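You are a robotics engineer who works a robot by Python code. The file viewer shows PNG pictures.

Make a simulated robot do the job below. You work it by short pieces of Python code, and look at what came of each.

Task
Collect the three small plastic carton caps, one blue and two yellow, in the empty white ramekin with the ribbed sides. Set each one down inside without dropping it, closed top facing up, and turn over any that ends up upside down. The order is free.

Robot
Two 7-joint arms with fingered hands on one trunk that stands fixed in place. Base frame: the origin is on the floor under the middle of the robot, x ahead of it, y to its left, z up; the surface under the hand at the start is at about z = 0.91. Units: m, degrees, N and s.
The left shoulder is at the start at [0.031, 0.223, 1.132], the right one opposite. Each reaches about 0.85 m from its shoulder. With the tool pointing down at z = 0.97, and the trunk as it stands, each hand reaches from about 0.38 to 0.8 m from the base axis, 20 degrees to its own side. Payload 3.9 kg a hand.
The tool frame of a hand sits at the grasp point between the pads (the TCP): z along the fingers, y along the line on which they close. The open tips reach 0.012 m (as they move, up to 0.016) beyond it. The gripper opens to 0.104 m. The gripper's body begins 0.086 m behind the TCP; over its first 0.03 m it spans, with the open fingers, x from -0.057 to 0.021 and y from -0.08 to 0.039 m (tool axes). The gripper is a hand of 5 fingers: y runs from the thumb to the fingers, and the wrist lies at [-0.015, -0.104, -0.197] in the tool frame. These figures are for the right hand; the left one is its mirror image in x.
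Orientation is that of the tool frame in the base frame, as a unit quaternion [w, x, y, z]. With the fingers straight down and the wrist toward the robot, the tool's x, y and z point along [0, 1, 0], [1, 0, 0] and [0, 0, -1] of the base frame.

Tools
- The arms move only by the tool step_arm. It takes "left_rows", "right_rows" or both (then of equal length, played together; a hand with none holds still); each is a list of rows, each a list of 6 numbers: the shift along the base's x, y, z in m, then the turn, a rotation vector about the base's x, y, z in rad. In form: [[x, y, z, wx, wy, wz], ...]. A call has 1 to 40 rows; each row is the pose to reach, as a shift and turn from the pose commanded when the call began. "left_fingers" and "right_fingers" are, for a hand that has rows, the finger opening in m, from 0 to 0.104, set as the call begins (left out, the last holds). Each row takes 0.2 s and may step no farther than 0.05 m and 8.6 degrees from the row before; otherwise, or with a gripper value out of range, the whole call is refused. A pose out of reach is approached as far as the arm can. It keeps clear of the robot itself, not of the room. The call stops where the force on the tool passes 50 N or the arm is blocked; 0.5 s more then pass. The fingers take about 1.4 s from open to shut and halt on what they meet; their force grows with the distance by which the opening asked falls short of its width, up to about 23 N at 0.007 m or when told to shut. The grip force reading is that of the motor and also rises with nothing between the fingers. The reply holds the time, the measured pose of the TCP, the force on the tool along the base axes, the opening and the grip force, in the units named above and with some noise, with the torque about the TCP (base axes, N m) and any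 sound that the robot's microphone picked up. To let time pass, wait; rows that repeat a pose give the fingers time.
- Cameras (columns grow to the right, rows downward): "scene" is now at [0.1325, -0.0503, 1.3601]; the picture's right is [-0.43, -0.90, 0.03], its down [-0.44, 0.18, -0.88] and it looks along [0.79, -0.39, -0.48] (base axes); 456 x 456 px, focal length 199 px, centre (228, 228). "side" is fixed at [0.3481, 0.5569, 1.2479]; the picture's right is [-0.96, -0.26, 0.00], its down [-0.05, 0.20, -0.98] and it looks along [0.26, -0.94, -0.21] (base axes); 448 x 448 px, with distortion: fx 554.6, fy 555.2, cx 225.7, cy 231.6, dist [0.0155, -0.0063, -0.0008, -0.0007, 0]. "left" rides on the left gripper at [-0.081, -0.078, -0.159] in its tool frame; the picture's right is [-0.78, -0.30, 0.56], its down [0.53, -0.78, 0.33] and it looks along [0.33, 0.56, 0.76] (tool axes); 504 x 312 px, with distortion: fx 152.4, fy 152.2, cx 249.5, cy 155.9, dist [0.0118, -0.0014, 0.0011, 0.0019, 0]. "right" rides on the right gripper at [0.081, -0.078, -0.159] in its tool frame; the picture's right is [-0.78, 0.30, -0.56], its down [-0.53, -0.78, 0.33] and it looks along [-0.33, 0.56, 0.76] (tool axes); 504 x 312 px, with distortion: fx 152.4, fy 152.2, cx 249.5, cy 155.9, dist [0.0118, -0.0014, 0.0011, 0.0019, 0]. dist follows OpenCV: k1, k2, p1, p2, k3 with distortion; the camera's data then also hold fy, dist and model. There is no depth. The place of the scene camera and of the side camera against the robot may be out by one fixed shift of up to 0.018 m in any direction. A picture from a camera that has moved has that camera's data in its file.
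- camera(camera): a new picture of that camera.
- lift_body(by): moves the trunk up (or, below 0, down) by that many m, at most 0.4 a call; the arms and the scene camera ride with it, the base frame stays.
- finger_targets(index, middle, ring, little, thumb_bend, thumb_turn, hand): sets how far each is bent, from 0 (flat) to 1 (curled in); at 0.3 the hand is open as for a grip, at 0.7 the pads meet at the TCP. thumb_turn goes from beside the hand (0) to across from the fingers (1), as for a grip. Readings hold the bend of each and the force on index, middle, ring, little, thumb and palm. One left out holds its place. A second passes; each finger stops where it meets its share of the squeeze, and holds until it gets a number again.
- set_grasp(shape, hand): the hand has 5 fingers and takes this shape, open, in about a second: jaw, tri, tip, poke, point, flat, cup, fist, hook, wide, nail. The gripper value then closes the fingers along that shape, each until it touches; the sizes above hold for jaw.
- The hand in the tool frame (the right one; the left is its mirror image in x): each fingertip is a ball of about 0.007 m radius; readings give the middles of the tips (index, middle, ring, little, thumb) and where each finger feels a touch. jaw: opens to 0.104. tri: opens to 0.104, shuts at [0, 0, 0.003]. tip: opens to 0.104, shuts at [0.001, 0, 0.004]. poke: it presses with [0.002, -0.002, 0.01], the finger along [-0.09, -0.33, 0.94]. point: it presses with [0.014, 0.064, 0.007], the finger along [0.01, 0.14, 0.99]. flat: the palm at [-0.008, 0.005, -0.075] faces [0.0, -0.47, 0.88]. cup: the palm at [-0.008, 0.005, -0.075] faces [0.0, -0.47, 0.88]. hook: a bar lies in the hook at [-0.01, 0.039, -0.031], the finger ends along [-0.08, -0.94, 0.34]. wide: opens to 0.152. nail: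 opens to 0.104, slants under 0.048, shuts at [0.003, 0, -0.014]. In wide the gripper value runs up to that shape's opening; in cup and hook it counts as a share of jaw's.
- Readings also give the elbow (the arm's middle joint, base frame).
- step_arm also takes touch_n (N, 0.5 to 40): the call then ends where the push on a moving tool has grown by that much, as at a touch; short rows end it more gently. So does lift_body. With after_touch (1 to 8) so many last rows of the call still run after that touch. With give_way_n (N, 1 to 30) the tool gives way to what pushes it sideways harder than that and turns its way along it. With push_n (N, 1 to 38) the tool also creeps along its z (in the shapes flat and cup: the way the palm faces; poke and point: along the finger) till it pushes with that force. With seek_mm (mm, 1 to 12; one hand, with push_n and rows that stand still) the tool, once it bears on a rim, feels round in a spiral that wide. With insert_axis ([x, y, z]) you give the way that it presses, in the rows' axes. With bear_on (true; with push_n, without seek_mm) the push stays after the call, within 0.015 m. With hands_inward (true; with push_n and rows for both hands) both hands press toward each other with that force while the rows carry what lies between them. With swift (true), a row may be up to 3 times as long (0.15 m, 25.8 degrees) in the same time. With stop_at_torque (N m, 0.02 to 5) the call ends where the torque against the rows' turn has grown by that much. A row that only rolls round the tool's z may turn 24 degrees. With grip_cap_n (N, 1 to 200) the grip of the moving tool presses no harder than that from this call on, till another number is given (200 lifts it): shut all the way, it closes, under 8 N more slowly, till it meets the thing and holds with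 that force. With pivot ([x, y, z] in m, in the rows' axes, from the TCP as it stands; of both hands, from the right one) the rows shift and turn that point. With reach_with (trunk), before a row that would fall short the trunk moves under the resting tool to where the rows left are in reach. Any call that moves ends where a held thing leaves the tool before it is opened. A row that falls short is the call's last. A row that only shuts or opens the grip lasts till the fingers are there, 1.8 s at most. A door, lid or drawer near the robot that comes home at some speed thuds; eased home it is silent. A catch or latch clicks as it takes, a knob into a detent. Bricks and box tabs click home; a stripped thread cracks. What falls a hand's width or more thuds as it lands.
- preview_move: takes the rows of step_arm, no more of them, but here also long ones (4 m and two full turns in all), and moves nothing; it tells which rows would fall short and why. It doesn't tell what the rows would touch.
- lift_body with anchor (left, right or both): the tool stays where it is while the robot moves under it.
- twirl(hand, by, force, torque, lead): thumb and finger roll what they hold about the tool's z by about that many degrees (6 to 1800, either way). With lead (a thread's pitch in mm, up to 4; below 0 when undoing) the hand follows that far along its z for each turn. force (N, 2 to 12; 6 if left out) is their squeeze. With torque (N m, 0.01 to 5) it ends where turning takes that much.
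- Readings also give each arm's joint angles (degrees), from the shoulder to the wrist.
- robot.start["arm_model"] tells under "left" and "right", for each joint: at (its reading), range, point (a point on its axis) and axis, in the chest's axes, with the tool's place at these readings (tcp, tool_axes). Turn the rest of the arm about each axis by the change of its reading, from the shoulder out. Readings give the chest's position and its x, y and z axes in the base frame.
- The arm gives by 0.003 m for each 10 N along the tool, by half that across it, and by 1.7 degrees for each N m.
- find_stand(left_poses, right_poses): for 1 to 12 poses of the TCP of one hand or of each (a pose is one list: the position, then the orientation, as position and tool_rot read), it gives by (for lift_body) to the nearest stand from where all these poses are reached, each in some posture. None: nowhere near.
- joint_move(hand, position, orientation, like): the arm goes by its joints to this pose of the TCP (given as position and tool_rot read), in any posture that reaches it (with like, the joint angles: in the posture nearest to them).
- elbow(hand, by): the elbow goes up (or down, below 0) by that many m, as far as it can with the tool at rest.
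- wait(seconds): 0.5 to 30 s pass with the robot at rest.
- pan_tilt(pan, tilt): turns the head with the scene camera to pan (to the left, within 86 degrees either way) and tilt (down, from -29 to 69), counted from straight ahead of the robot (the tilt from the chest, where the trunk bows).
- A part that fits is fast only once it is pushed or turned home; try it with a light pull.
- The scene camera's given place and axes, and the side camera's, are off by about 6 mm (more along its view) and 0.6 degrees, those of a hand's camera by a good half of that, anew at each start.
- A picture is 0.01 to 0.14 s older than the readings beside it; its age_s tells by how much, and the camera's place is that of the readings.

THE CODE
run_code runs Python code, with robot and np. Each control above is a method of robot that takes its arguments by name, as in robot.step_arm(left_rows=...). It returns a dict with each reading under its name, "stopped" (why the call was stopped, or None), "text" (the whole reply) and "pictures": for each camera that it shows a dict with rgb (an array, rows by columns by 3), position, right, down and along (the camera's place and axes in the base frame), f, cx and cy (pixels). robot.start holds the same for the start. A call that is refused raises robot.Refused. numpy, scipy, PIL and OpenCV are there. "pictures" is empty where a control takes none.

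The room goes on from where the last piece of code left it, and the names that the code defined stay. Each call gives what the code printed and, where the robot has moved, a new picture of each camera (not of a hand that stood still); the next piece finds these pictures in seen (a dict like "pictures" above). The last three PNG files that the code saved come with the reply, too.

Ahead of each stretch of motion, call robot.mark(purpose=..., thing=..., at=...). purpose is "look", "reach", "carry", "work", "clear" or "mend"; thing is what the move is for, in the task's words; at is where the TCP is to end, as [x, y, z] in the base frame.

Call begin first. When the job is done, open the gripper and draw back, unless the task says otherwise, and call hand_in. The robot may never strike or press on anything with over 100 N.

Request:
begin()

```text
The code runs in /workdir/runs/start0.
clock: 0.0
left_position: [0.4781, 0.0961, 1.1975]
left_tool_rot: [-0.001, 0.707, 0.707, -0.001]
left_ft_force: [-0.1, 0.3, 0.4]
left_ft_torque: [0.03, 0.02, -0.03]
left_finger_gap: 0.1038
left_grip_force: 0.1
left_shape: jaw
left_bend: [0.3, 0.3, 0.3, 0.3, 0.3, 0.97]
left_finger forces: [0.0, 0.1, 0.0, 0.0, 0.0, 0.1]
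left_fingertips: [[-0.0058, 0.0581, 0.0025], [0.0111, 0.0588, 0.0041], [0.0273, 0.0603, -0.0005], [0.0433, 0.0569, -0.0192], [0.0003, -0.0585, 0.0024]]
left_joint angles: [132.4, 32.0, -90.7, 97.8, -89.0, 89.8, -114.3]
left_elbow: [0.2566, 0.3817, 1.3116]
right_position: [0.4603, -0.3216, 1.1813]
right_tool_rot: [-0.002, 0.707, 0.707, 0.0]
right_ft_force: [0.1, -0.1, -0.1]
right_ft_torque: [0.03, 0.01, -0.03]
right_finger_gap: 0.1035
right_grip_force: 0.1
right_shape: jaw
right_bend: [0.3, 0.3, 0.3, 0.3, 0.3, 0.97]
right_finger forces: [0.1, 0.0, 0.1, 0.0, 0.1, 0.0]
right_fingertips: [[0.0067, 0.0583, 0.0025], [-0.011, 0.0587, 0.0043], [-0.0287, 0.0591, -0.0004], [-0.043, 0.057, -0.019], [-0.0002, -0.059, 0.0018]]
right_joint angles: [104.9, 60.3, -54.8, 103.3, -99.9, 104.3, -142.2]
right_elbow: [0.2024, -0.4998, 1.1737]
trunk travel left (down, up): [-0.25, 0.141]
chest position: [-0.0076, -0.0011, 1.1356]
chest axes: [[0.9972, -0.0001, -0.0743], [0.0002, 1.0, 0.001], [0.0743, -0.001, 0.9972]]
head pan, tilt: [-25.4, 24.7]
at 0 s; pictures: scene, right, left, side
```

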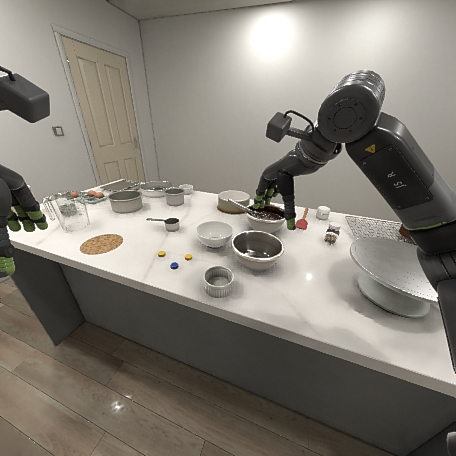

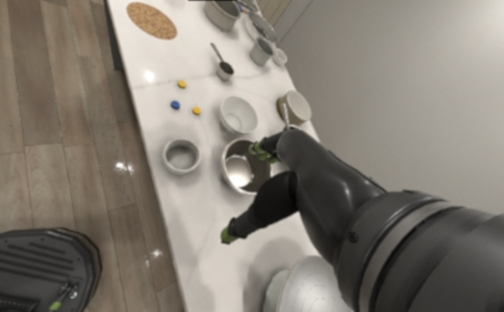

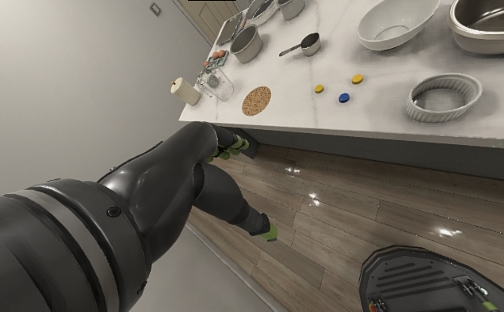

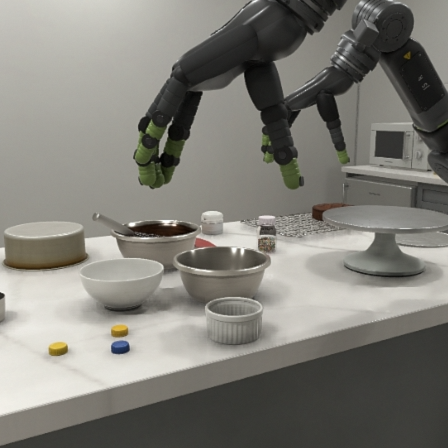

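```python
from PIL import Image
import cv2
print(robot.start.keys())
P=robot.start['pictures']
for k,v in P.items():
    print(k,{a:(b if a!='rgb' else b.shape) for a,b in v.items()})
def crop(p,box,s,name):
    im=Image.fromarray(p['rgb']).crop(box); im=im.resize((im.width*s,im.height*s),Image.BICUBIC); im.save(name)
crop(P['side'],(30,280,290,380),5,'a.png')
crop(P['scene'],(140,215,290,315),8,'b.png')
crop(P['left'],(300,50,500,140),6,'c.png')
print(robot.start['arm_model'])
```

```text
dict_keys(['stopped', 'text', 'clock', 'left_position', 'left_tool_rot', 'left_ft_force', 'left_ft_torque', 'left_finger_gap', 'left_grip_force', 'left_shape', 'left_bend', 'left_finger forces', 'left_fingertips', 'left_joint angles', 'left_elbow', 'right_position', 'right_tool_rot', 'right_ft_force', 'right_ft_torque', 'right_finger_gap', 'right_grip_force', 'right_shape', 'right_bend', 'right_finger forces', 'right_fingertips', 'right_joint angles', 'right_elbow', 'trunk travel left (down, up)', 'chest position', 'chest axes', 'head pan, tilt', 'pictures', 'arm_model'])
scene {'position': array([ 0.1325, -0.0503,  1.3601]), 'right': array([-0.4283, -0.9031,  0.031 ]), 'down': array([-0.4441,  0.1805, -0.8776]), 'along': array([ 0.787 , -0.3896, -0.4783]), 'f': 199.3, 'cx': 228.0, 'cy': 228.0, 'age_s': 0.043, 'rgb': (456, 456, 3)}
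right {'position': array([ 0.3812, -0.2404,  1.3401]), 'right': array([ 0.2961, -0.777 ,  0.5555]), 'down': array([-0.7777, -0.5338, -0.332 ]), 'along': array([ 0.5545, -0.3336, -0.7624]), 'f': 152.4, 'cx': 249.5, 'cy': 155.9, 'fy': 152.2, 'dist': array([ 0.0118, -0.0014,  0.0011,  0.0019,  0.    ]), 'model': 'radial', 'age_s': 0.045, 'rgb': (312, 504, 3)}
left {'position': array([0.3994, 0.0128, 1.3561]), 'right': array([-0.2962, -0.7762, -0.5566]), 'down': array([-0.7777,  0.5343, -0.3314]), 'along': array([ 0.5546,  0.3346, -0.7618]), 'f': 152.4, 'cx': 249.5, 'cy': 155.9, 'fy': 152.2, 'dist': array([ 0.0118, -0.0014,  0.0011,  0.0019,  0.    ]), 'model': 'radial', 'age_s': 0.042, 'rgb': (312, 504, 3)}
side {'position': array([0.3481, 0.5569, 1.2479]), 'right': array([-0.9646, -0.2637,  0.    ]), 'down': array([-0.0544,  0.1989, -0.9785]), 'along': array([ 0.258 , -0.9439, -0.2062]), 'f': 554.6, 'cx': 225.7, 'cy': 231.6, 'fy': 555.2, 'dist': array([ 0.0155, -0.0063, -0.0008, -0.0007,  0.    ]), 'model': 'radial', 'age_s': 0.044, 'rgb': (448, 448, 3)}
{'left': {'at': [132.41, 32.05, -90.7, 97.76, -88.98, 89.79, -114.27], 'range': [[-66.0, 170.0], [-23.0, 147.0], [-147.0, 147.0], [2.0, 144.0], [-164.0, 164.0], [-115.0, 115.0], [-172.0, 172.0]], 'point': [[0.0386, 0.1546, 0.0004], [0.0386, 0.2242, 0.0003], [0.1001, 0.2764, 0.0565], [0.2514, 0.3812, 0.1947], [0.2951, 0.3013, 0.2331], [0.3591, 0.1139, 0.2885], [0.3954, 0.1139, 0.2472]], 'axis': [[-0.0001, -1.0, 0.001], [-0.6753, 0.0008, 0.7375], [-0.6252, -0.5312, -0.5719], [0.6705, 0.0096, -0.7419], [-0.3115, 0.9112, -0.2698], [0.6852, 0.4121, 0.6006], [-0.6595, 0.001, 0.7517]], 'slides': [False, False, False, False, False, False, False], 'tcp': [0.4779, 0.0987, 0.0996], 'tool_axes': [[-0.0002, 1.0, -0.0016], [0.9972, 0.0003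, 0.0743], [0.0743, -0.0015, -0.9972]]}, 'right': {'at': [104.86, 60.31, -54.78, 103.28, -99.95, 104.33, -142.2], 'range': [[-66.0, 170.0], [-23.0, 147.0], [-147.0, 147.0], [2.0, 144.0], [-164.0, 164.0], [-115.0, 115.0], [-172.0, 172.0]], 'point': [[0.0386, -0.1524, 0.0007], [0.0386, -0.2219, 0.0008], [0.0856, -0.3073, 0.0134], [0.2061, -0.4984, 0.0576], [0.2578, -0.456, 0.1304], [0.3428, -0.3338, 0.2723], [0.379, -0.3339, 0.231]], 'axis': [[-0.0001, -1.0, 0.001], [0.2576, -0.001, -0.9662], [0.4785, -0.8687, 0.1284], [-0.6946, -0.2849, 0.6605], [0.4129, 0.594, 0.6904], [-0.4602, 0.7902, -0.4046], [0.6593, -0.001, -0.7519]], 'slides': [False, False, False, False, False, False, False], 'tcp': [0.4615, -0.3191, 0.0833], 'tool_axes': [[0.0007, 1.0, -0.0007], [0.9973, -0.0007, 0.074], [0.074, -0.0007, -0.9973]]}}
at 0 s; pictures: a.png, b.png, c.png
```

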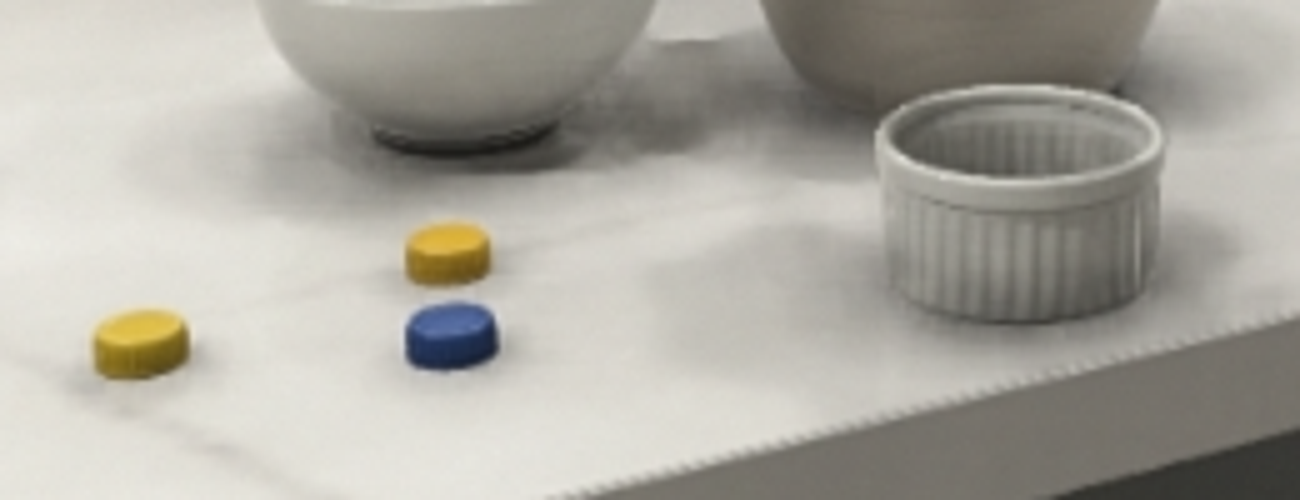

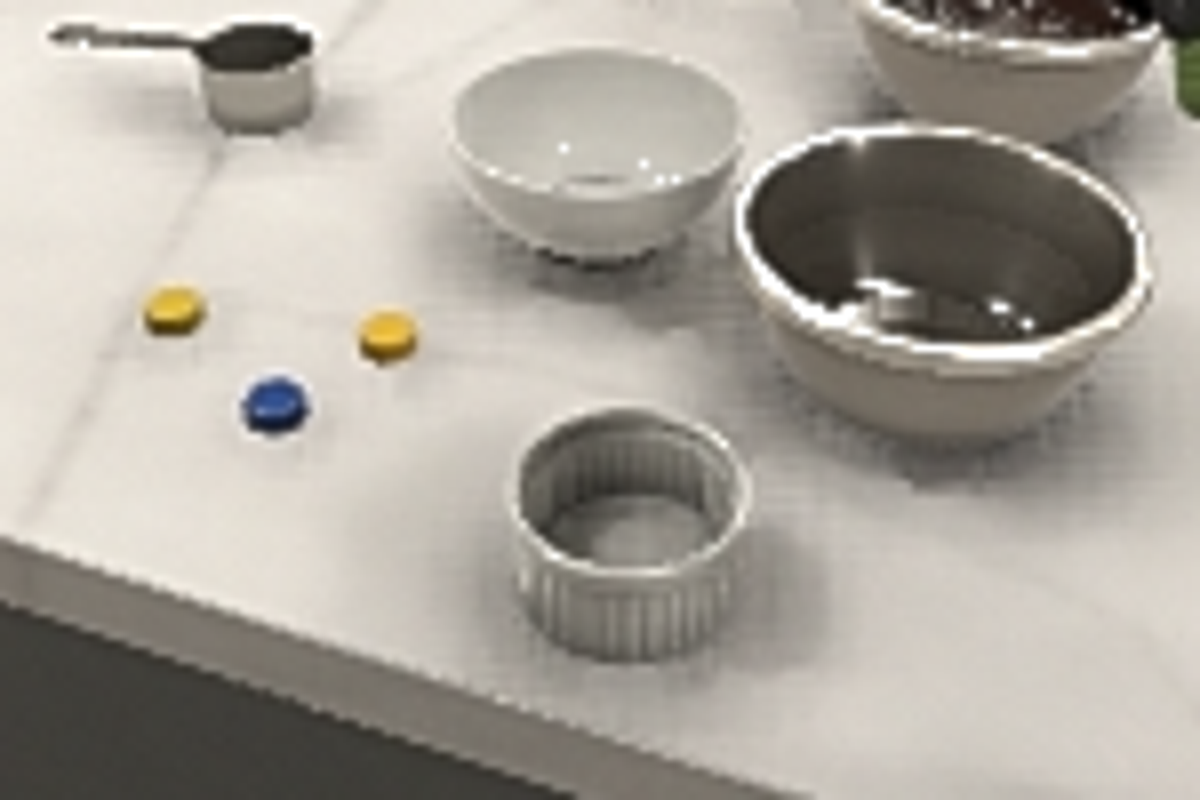

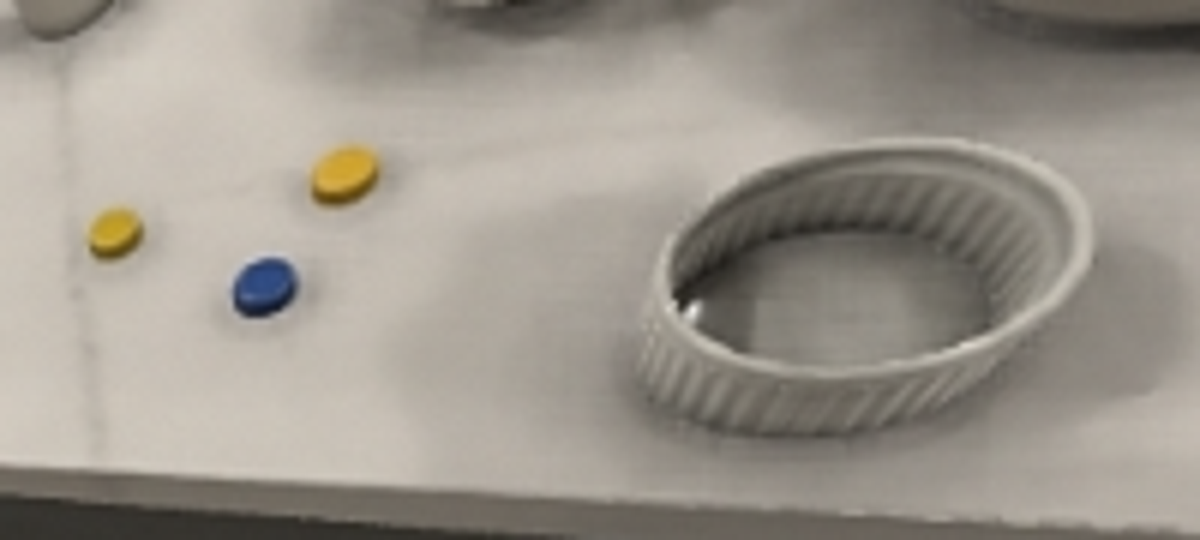

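```python
from scipy.optimize import least_squares
from scipy.spatial.transform import Rotation as Rot
def KD(p):
    return np.array([[p['f'],0,p['cx']],[0,p.get('fy',p['f']),p['cy']],[0,0,1.]]), np.array(p.get('dist',np.zeros(5)),float)
def RC(p):
    R=np.array([p['right'],p['down'],p['along']],float); u,s,vt=np.linalg.svd(R); return u@vt
def ray(p,uv):
    K,D=KD(p); n=cv2.undistortPoints(np.array([[uv]],float),K,D)[0,0]
    d=RC(p).T@np.array([n[0],n[1],1]); return np.array(p['position'],float),d/np.linalg.norm(d)
def proj(p,X):
    K,D=KD(p); X=np.atleast_2d(X).astype(float); Xc=(X-p['position'])@RC(p).T
    return cv2.projectPoints(Xc,np.zeros(3),np.zeros(3),K,D)[0][:,0]
def onz(p,uv,z):
    o,d=ray(p,uv); return o+d*(z-o[2])/d[2]
def tri(obs):
    A=np.zeros((3,3));b=np.zeros(3)
    for p,uv in obs:
        o,d=ray(p,uv);M=np.eye(3)-np.outer(d,d);A+=M;b+=M@o
    return np.linalg.solve(A,b)
def blobs(p,col,minA=6):
    hsv=cv2.cvtColor(p['rgb'],cv2.COLOR_RGB2HSV)
    if col=='y': m=(hsv[...,0]>17)&(hsv[...,0]<32)&(hsv[...,1]>130)&(hsv[...,2]>70)
    else: m=(hsv[...,0]>100)&(hsv[...,0]<125)&(hsv[...,1]>90)&(hsv[...,2]>30)
    n,l,st,c=cv2.connectedComponentsWithStats(m.astype(np.uint8))
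    return [(c[i].round(2),st[i]) for i in range(1,n) if st[i,4]>=minA]
for k,p in P.items():
    for col in 'yb':
        print(k,col,blobs(p,col))
crop(P['right'],(140,65,280,205),7,'a.png')
```

```text
scene y [(array([370.92, 148.44]), array([366, 145,   9,   7,  36], dtype=int32)), (array([161.26, 253.59]), array([159, 251,   6,   6,  27], dtype=int32)), (array([187.97, 256.8 ]), array([185, 254,   7,   6,  30], dtype=int32))]
scene b [(array([174.07, 265.14]), array([171, 263,   7,   6,  29], dtype=int32))]
right y [(array([181.41,  84.41]), array([179,  82,   6,   6,  29], dtype=int32)), (array([196. , 110.5]), array([193, 108,   7,   6,  32], dtype=int32))]
right b [(array([174.8, 104.5]), array([172, 102,   6,   6,  30], dtype=int32))]
left y [(array([356.92,  79.07]), array([352,  75,  11,   9,  75], dtype=int32)), (array([318.51,  88.78]), array([315,  85,   8,   8,  49], dtype=int32))]
left b [(array([343.7 ,  97.43]), array([339,  94,  10,   8,  61], dtype=int32))]
side y [(array([407.29,  55.52]), array([405,  53,   5,   6,  21], dtype=int32)), (array([ 43.59, 263.82]), array([  9, 257,  72,  10, 153], dtype=int32)), (array([119.24, 330.49]), array([112, 325,  16,  12, 158], dtype=int32)), (array([ 57.73, 348.58]), array([ 49, 343,  18,  12, 181], dtype=int32))]
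side b [(array([119.83, 346.91]), array([112, 341,  17,  12, 173], dtype=int32))]
at 0 s; pictures: a.png
```

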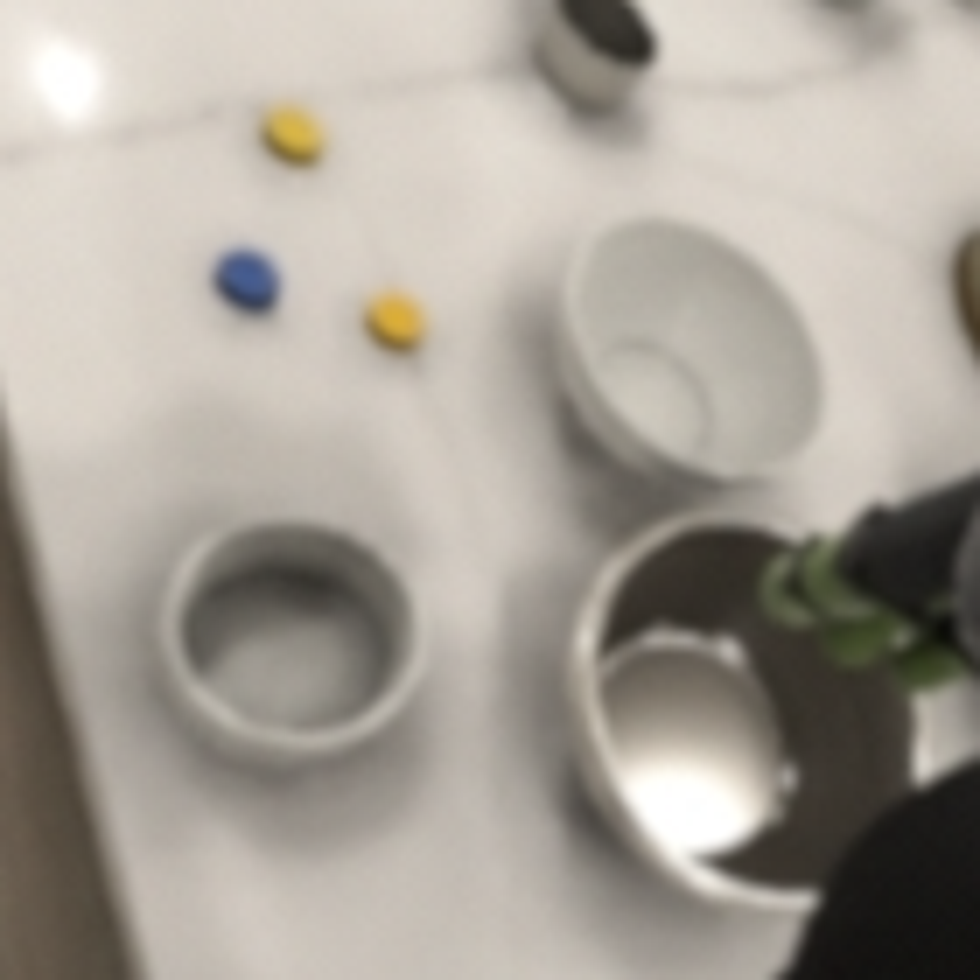

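```python
obs={'y1':{'scene':(161.26,253.59),'right':(181.41,84.41),'left':(318.51,88.78),'side':(57.73,348.58)},
'y2':{'scene':(187.97,256.8),'right':(196,110.5),'left':(356.92,79.07),'side':(119.24,330.49)},
'b':{'scene':(174.07,265.14),'right':(174.8,104.5),'left':(343.7,97.43),'side':(119.83,346.91)}}
for n,o in obs.items():
    X=tri([(P[k],uv) for k,uv in o.items()]); X2=tri([(P[k],o[k]) for k in ('left','right')])
    print(n,X.round(4),X2.round(4),{k:(proj(P[k],X)[0]-uv).round(1) for k,uv in o.items()})
    for k,uv in o.items(): print('   ',k,onz(P[k],uv,0.916).round(4))
# rim outer points
def c2(p,x0,y0,s): return [((x+.5)/s-.5+x0,(y+.5)/s-.5+y0) for x,y in p]
rim={'side':c2([(875,142),(900,110),(960,91),(1020,85),(1090,91),(1145,112),(1166,142),(1140,171),(1080,187),(1020,191),(950,186),(895,167)],30,280,5),
'scene':c2([(506,490),(530,442),(575,414),(625,405),(690,418),(735,452),(751,495),(735,540),(690,570),(635,578),(570,568),(522,535)],140,215,8),
'left':c2([(655,285),(680,232),(740,185),(830,150),(930,138),(1020,152),(1075,190),(1093,235),(1075,285),(1010,335),(920,370),(820,380),(730,365),(675,330)],300,50,6),
'right':c2([(163,630),(185,570),(235,532),(290,522),(360,540),(410,585),(425,635),(408,695),(360,738),(300,752),(230,735),(182,692)],140,65,7)}
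def fitrim(keys):
    def f(v):
        r=[]
        for k in keys:
            for uv in rim[k]:
                X=onz(P[k],uv,v[2]); r.append(np.hypot(*(X[:2]-v[:2]))-v[3])
        return r
    s=least_squares(f,[.48,-.2,.96,.045]); return s.x.round(4),np.std(s.fun).round(4)
print(fitrim(['left','right'])); print(fitrim(list(rim)));
for k in rim:
  for z in (0.955,0.96,0.965):
    pts=np.array([onz(P[k],uv,z)[:2] for uv in rim[k]])
    s=least_squares(lambda v:np.hypot(*(pts-v[:2]).T)-v[2],[.48,-.2,.045]); print(k,z,s.x.round(4),np.std(s.fun).round(4))
```

```text
y1 [ 0.7805 -0.106   0.9151] [ 0.7737 -0.1105  0.9223] {'scene': array([ 2.2, -0.8]), 'right': array([ 0.4, -1.9]), 'left': array([-1.1,  2.8]), 'side': array([0.8, 0.5])}
    scene [ 0.7774 -0.0976  0.916 ]
    right [ 0.7718 -0.1094  0.916 ]
    left [ 0.7868 -0.1137  0.916 ]
    side [ 0.7815 -0.1055  0.916 ]
y2 [ 0.7237 -0.1904  0.9162] [ 0.7163 -0.1928  0.9259] {'scene': array([ 1.8, -1.1]), 'right': array([ 0.4, -1.3]), 'left': array([-1.8,  3.1]), 'side': array([1.1, 0.4])}
    scene [ 0.72   -0.1826  0.916 ]
    right [ 0.7184 -0.1917  0.916 ]
    left [ 0.7294 -0.1992  0.916 ]
    side [ 0.7262 -0.1917  0.916 ]
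b [ 0.6958 -0.1343  0.9159] [ 0.6888 -0.1379  0.926 ] {'scene': array([ 2.1, -1.1]), 'right': array([ 0.6, -1.4]), 'left': array([-1.6,  3.1]), 'side': array([1. , 0.2])}
    scene [ 0.6926 -0.1265  0.916 ]
    right [ 0.6901 -0.1359  0.916 ]
    left [ 0.7015 -0.1427  0.916 ]
    side [ 0.6973 -0.1343  0.916 ]
(array([ 0.5459, -0.2372,  0.9662,  0.0432]), np.float64(0.0031))
(array([ 0.5492, -0.2368,  0.9559,  0.0456]), np.float64(0.0051))
side 0.955 [ 0.5527 -0.2394  0.0473] 0.0014
side 0.96 [ 0.5492 -0.2258  0.0465] 0.0014
side 0.965 [ 0.5457 -0.2122  0.0457] 0.0013
scene 0.955 [ 0.5457 -0.2282  0.0458] 0.0008
scene 0.96 [ 0.5406 -0.226   0.0452] 0.0008
scene 0.965 [ 0.5355 -0.2238  0.0446] 0.0008
left 0.955 [ 0.5541 -0.2447  0.0448] 0.0005
left 0.96 [ 0.5522 -0.2415  0.0443] 0.0005
left 0.965 [ 0.5503 -0.2383  0.0437] 0.0005
right 0.955 [ 0.5461 -0.2367  0.0438] 0.0007
right 0.96 [ 0.544  -0.2368  0.0433] 0.0006
right 0.965 [ 0.5419 -0.2368  0.0427] 0.0006
at 0 s; pictures: none, as the robot has not moved
```

```python
q0=[0,0.7071,0.7071,0]
print(robot.find_stand(right_poses=[[0.778,-0.108,0.92]+q0,[0.722,-0.191,0.92]+q0,[0.694,-0.136,0.92]+q0,[0.548,-0.237,0.925]+q0,[0.548,-0.237,1.0]+q0])['text'])
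robot.mark(purpose="reach",thing="blue carton cap",at=[0.694,-0.136,0.921])
r=robot.set_grasp(shape='tip',hand='right')
print(r['text'])
```

```text
by: None
clock: 0.9
left_position: [0.4777, 0.0958, 1.1975]
left_tool_rot: [-0.001, 0.707, 0.707, 0.0]
left_ft_force: [0.1, -0.4, 0.5]
left_ft_torque: [-0.04, -0.02, -0.05]
left_finger_gap: 0.1038
left_grip_force: 0.1
left_shape: jaw
left_bend: [0.3, 0.3, 0.3, 0.3, 0.3, 0.97]
left_finger forces: [0.0, 0.0, 0.1, 0.0, 0.1, 0.1]
left_fingertips: [[-0.0058, 0.0581, 0.0025], [0.0111, 0.0588, 0.0041], [0.0273, 0.0603, -0.0005], [0.0433, 0.0569, -0.0192], [0.0003, -0.0585, 0.0024]]
left_joint angles: [132.4, 32.0, -90.7, 97.7, -88.9, 89.9, -114.2]
left_elbow: [0.2569, 0.3785, 1.312]
right_position: [0.4608, -0.3215, 1.1815]
right_tool_rot: [-0.002, 0.708, 0.707, -0.001]
right_ft_force: [0.7, -0.2, 0.2]
right_ft_torque: [-0.01, 0.02, 0.01]
right_finger_gap: 0.1032
right_grip_force: 0.1
right_shape: tip
right_bend: [0.31, 0.9, 0.92, 0.92, 0.3, 0.97]
right_finger forces: [0.0, 0.1, 0.1, 0.0, 0.0, 0.1]
right_fingertips: [[0.0009, 0.0573, 0.0026], [-0.0084, -0.0039, -0.042], [-0.0248, -0.008, -0.0502], [-0.0362, -0.01, -0.0547], [-0.0002, -0.059, 0.0018]]
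right_joint angles: [104.9, 60.2, -54.8, 103.1, -99.9, 104.4, -142.2]
right_elbow: [0.2035, -0.4995, 1.1769]
trunk travel left (down, up): [-0.25, 0.141]
chest position: [-0.0076, -0.0011, 1.1356]
chest axes: [[0.9972, 0.0001, -0.0742], [0.0, 1.0, 0.001], [0.0742, -0.0009, 0.9972]]
head pan, tilt: [-25.4, 24.7]
at 1 s; pictures: scene, side
```

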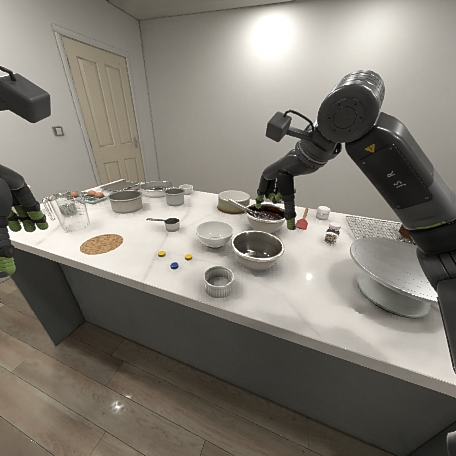

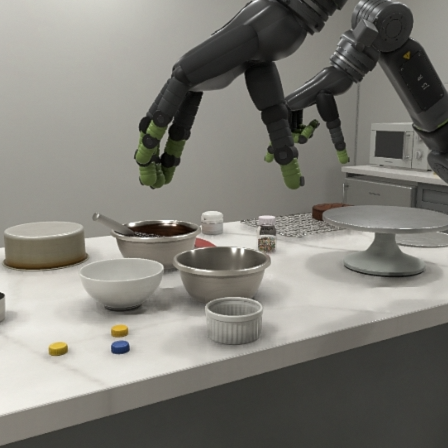

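```python
crop(seen['side'],(240,60,370,180),8,'a.png')
pr=robot.camera(camera='right')['pictures']['right']
crop(pr,(180,90,380,270),5,'b.png')
crop(seen['scene'],(235,140,335,240),9,'c.png')
S=r
def Rq(q): return Rot.from_quat([q[1],q[2],q[3],q[0]])
def qR(R): q=R.as_quat(); return [q[3],q[0],q[1],q[2]]
R0=Rq(q0)
def ori(yaw,tilt=0,roll=0):
    # tilt>0: fingers lean forward (along tool y), roll about tool y
    return Rot.from_euler('z',yaw,degrees=True)*R0*Rot.from_euler('x',-tilt,degrees=True)*Rot.from_euler('y',roll,degrees=True)
def prev(p,R):
    row=list(np.array(p)-S['right_position'])+list((R*Rq(S['right_tool_rot']).inv()).as_rotvec())
    return robot.preview_move(right_rows=[row])['text']
for n,p in (('y1',[0.778,-0.108,0.921]),('y2',[0.722,-0.191,0.921]),('b',[0.694,-0.136,0.921]),('ram',[0.548,-0.237,0.925])):
    for yaw in (0,20,40):
        print(n,yaw,prev(p,ori(yaw)), robot.find_stand(right_poses=[p+qR(ori(yaw))])['text'])
```

```text
y1 0 right hand would fall short: row 1 (row 1: the arm is stretched; short by 0.022 m and 0.0 degrees; the last pose is in reach with the trunk moved by -0.1 m; with reach_with the robot looks for a place from which the rows are in reach)
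right fingertips at the last pose, as now bent (base frame): [[0.834, -0.106, 0.92], [0.772, -0.116, 0.965], [0.768, -0.132, 0.973], [0.766, -0.143, 0.978], [0.717, -0.107, 0.921]] by: None
y1 20 right hand would fall short: row 1 (row 1: joint 7 at its end (1 is at the shoulder); short by 0.064 m and 3.0 degrees; the last pose is in reach with the trunk moved by -0.1 m; with reach_with the robot looks for a place from which the rows are in reach)
right fingertips at the last pose, as now bent (base frame): [[0.83, -0.086, 0.92], [0.775, -0.117, 0.965], [0.777, -0.133, 0.973], [0.779, -0.144, 0.978], [0.721, -0.127, 0.921]] by: None
y1 40 right hand would fall short: row 1 (row 1: joint 7 at its end (1 is at the shoulder); short by 0.161 m and 14.0 degrees; the last pose is in reach with the trunk moved by -0.15 m; with reach_with the robot looks for a place from which the rows are in reach)
right fingertips at the last pose, as now bent (base frame): [[0.82, -0.069, 0.92], [0.779, -0.116, 0.965], [0.786, -0.131, 0.973], [0.791, -0.141, 0.978], [0.731, -0.145, 0.921]] by: None
y2 0 every row is in reach
right fingertips at the last pose, as now bent (base frame): [[0.778, -0.189, 0.92], [0.716, -0.199, 0.965], [0.712, -0.215, 0.973], [0.71, -0.226, 0.978], [0.661, -0.19, 0.921]] by: -0.2
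y2 20 right hand would fall short: row 1 (row 1: joint 7 at its end (1 is at the shoulder); short by 0.019 m and 1.0 degrees; another posture of the arm reaches the last pose; with reach_with the robot looks for a place from which the rows are in reach)
right fingertips at the last pose, as now bent (base frame): [[0.774, -0.169, 0.92], [0.719, -0.2, 0.965], [0.721, -0.216, 0.973], [0.723, -0.227, 0.978], [0.665, -0.21, 0.921]] by: -0.2
y2 40 right hand would fall short: row 1 (row 1: joint 7 at its end (1 is at the shoulder); short by 0.141 m and 14.0 degrees; another posture of the arm reaches the last pose; with reach_with the robot looks for a place from which the rows are in reach)
right fingertips at the last pose, as now bent (base frame): [[0.764, -0.152, 0.92], [0.723, -0.199, 0.965], [0.73, -0.214, 0.973], [0.735, -0.224, 0.978], [0.675, -0.228, 0.921]] by: -0.2
b 0 every row is in reach
right fingertips at the last pose, as now bent (base frame): [[0.75, -0.134, 0.92], [0.688, -0.144, 0.965], [0.684, -0.16, 0.973], [0.682, -0.171, 0.978], [0.633, -0.135, 0.921]] by: -0.2
b 20 every row is in reach
right fingertips at the last pose, as now bent (base frame): [[0.746, -0.114, 0.92], [0.691, -0.145, 0.965], [0.693, -0.161, 0.973], [0.695, -0.172, 0.978], [0.637, -0.155, 0.921]] by: -0.2
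b 40 right hand would fall short: row 1 (row 1: joint 7 at its end (1 is at the shoulder); short by 0.095 m and 10.0 degrees; another posture of the arm reaches the last pose; with reach_with the robot looks for a place from which the rows are in reach)
right fingertips at the last pose, as now bent (base frame): [[0.736, -0.097, 0.92], [0.695, -0.144, 0.965], [0.702, -0.159, 0.973], [0.707, -0.169, 0.978], [0.647, -0.173, 0.921]] by: -0.2
ram 0 every row is in reach
right fingertips at the last pose, as now bent (base frame): [[0.604, -0.235, 0.924], [0.542, -0.245, 0.969], [0.538, -0.261, 0.977], [0.536, -0.272, 0.982], [0.487, -0.236, 0.925]] by: 0.0
ram 20 every row is in reach
right fingertips at the last pose, as now bent (base frame): [[0.6, -0.215, 0.924], [0.545, -0.246, 0.969], [0.547, -0.262, 0.977], [0.549, -0.273, 0.982], [0.491, -0.256, 0.925]] by: 0.0
ram 40 right hand would fall short: row 1 (row 1: joint 7 at its end (1 is at the shoulder); short by 0.043 m and 6.0 degrees; another posture of the arm reaches the last pose; with reach_with the robot looks for a place from which the rows are in reach)
right fingertips at the last pose, as now bent (base frame): [[0.59, -0.198, 0.924], [0.549, -0.245, 0.969], [0.556, -0.26, 0.977], [0.561, -0.27, 0.982], [0.501, -0.274, 0.925]] by: 0.0
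at 1 s; pictures: scene, side, a.png, b.png, c.png
```

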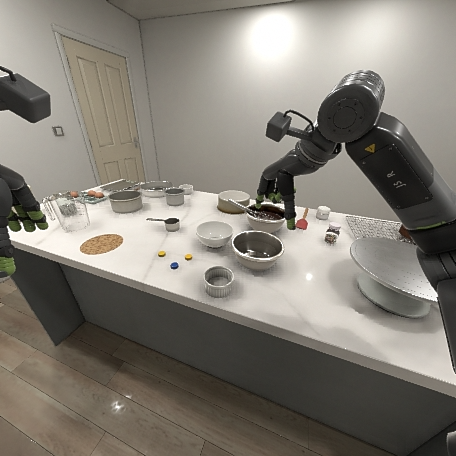

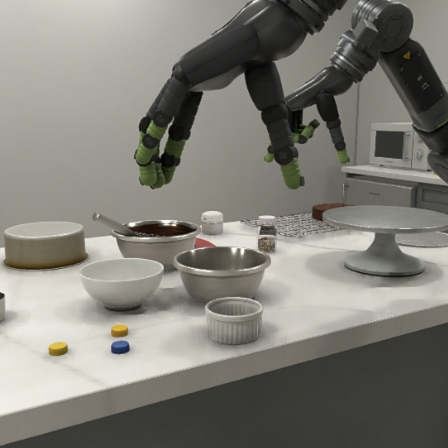

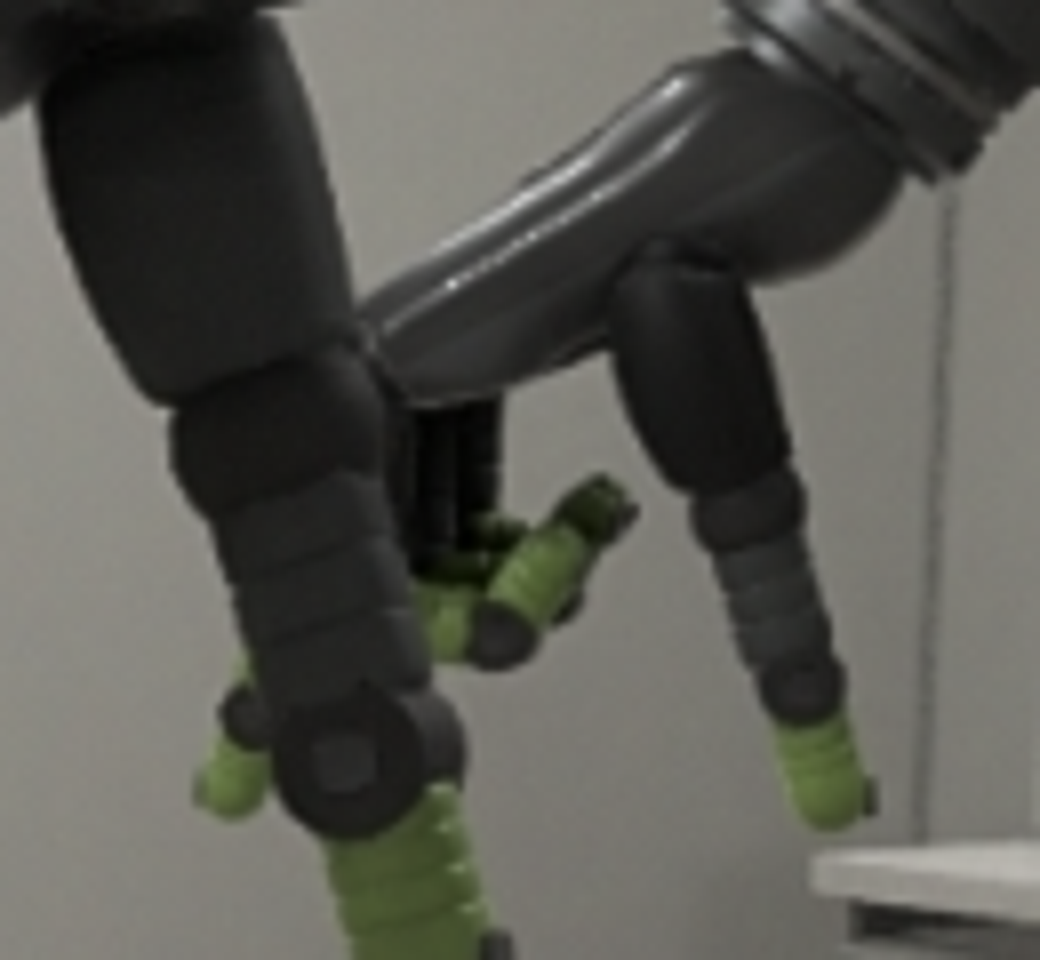

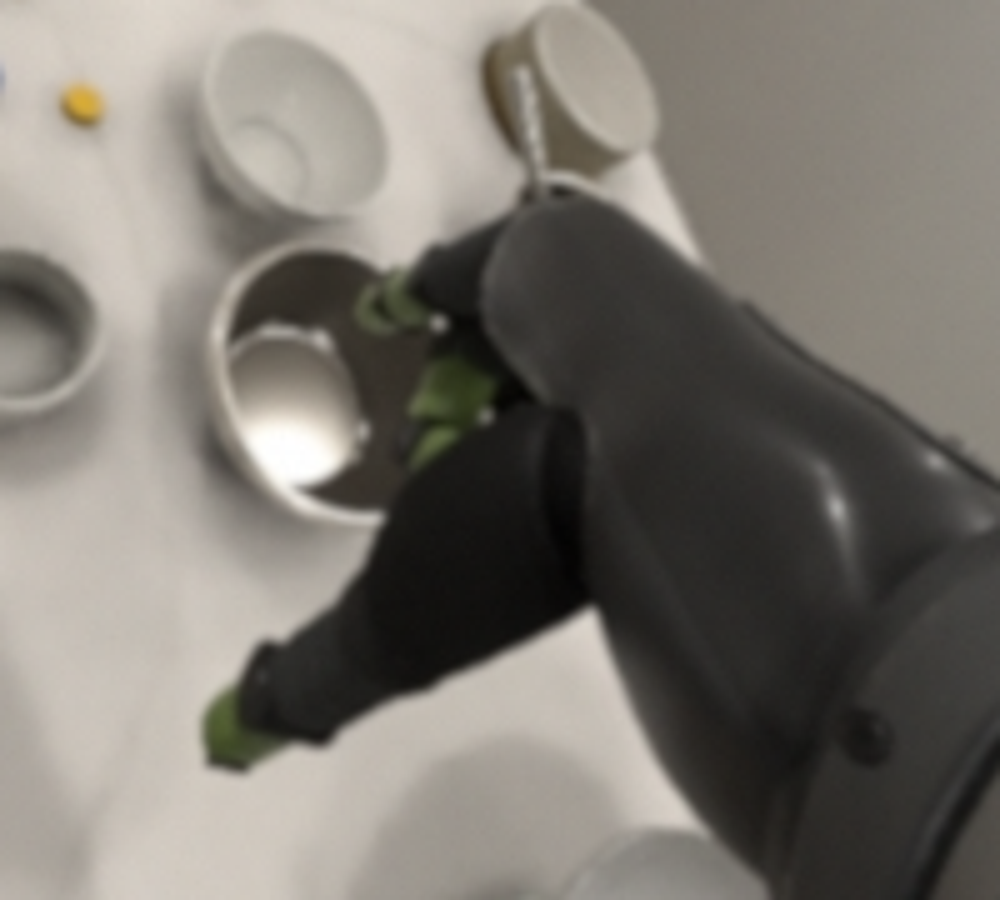

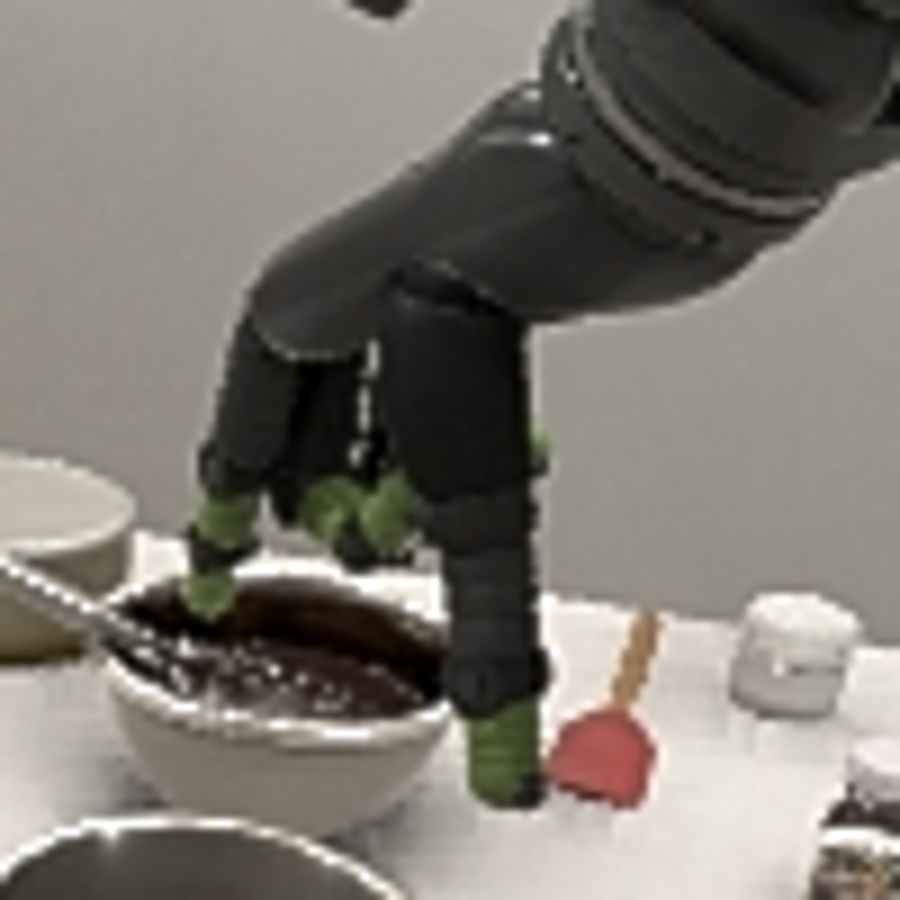

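```python
# bowls
wb={'scene':c2([(450,125),(490,72),(600,46),(700,72),(745,125),(700,176),(600,199),(495,178)],140,215,8),
'right':c2([(560,320),(585,245),(650,217),(740,245),(805,320),(822,400),(795,460),(730,483),(640,455),(580,390)],140,65,7)}
sb={'scene':c2([(733,222),(780,150),(900,122),(1030,148),(1120,205),(1153,275),(1110,345),(990,378),(860,350),(765,290)],140,215,8),
'right':c2([(568,680),(590,585),(650,527),(730,508),(600,800),(690,885),(780,907)],140,65,7)}
for nm,d in (('white',wb),('steel',sb)):
    def f(v): return [np.hypot(*(onz(P[k],uv,v[2])[:2]-v[:2]))-v[3] for k in d for uv in d[k]]
    s=least_squares(f,[.75,-.3,.97,.07]); print(nm,s.x.round(3),np.std(s.fun))
def circ(c,rad,z,n=90):
    t=np.linspace(0,2*np.pi,n); return np.c_[c[0]+rad*np.cos(t),c[1]+rad*np.sin(t),np.full(n,z)]
def over(p,box,s,name,curves=(),pts=()):
    im=np.array(Image.fromarray(p['rgb']).crop(box).resize(((box[2]-box[0])*s,(box[3]-box[1])*s),Image.BICUBIC))
    cols=[(255,0,0),(0,200,0),(0,80,255),(255,0,255),(0,220,220),(255,128,0)]
    for i,c in enumerate(curves):
        uv=(proj(p,c)-box[:2]+.5)*s-.5; cv2.polylines(im,[uv.round().astype(np.int32)],False,cols[i%6],1,cv2.LINE_AA)
    for X in pts:
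        uv=(proj(p,X)[0]-box[:2]+.5)*s-.5; cv2.drawMarker(im,tuple(int(a) for a in uv.round()),(255,0,0),cv2.MARKER_CROSS,12,1)
    Image.fromarray(im).save(name)
# average several still pictures for less grain
def avg(cam,n=4):
    ps=[robot.camera(camera=cam)['pictures'][cam] for _ in range(n)]
    p=dict(ps[-1]); p['rgb']=np.mean([q['rgb'] for q in ps],0).round().astype(np.uint8); return p
ps=avg('side'); pl=avg('left'); pc=avg('scene')
c=(0.5505,-0.237)
over(ps,(195,285,275,355),14,'a.png',[circ(c,.045,.956),circ(c,.041,.91)])
c=(0.5535,-0.244)
over(pl,(395,62,495,132),12,'b.png',[circ(c,.0447,.956),circ(c,.040,.956),circ(c,.035,.915)])
c=(0.5447,-0.2278)
over(pc,(195,258,243,304),22,'c.png',[circ(c,.0455,.956),circ(c,.041,.91),circ(c,.035,.915)])
```

```text
white [ 0.761 -0.307  0.984  0.073] 0.0037589617853300583
steel [ 0.292 -0.095  1.357  0.161] 0.0010603518523121572
at 1 s; pictures: a.png, b.png, c.png
```

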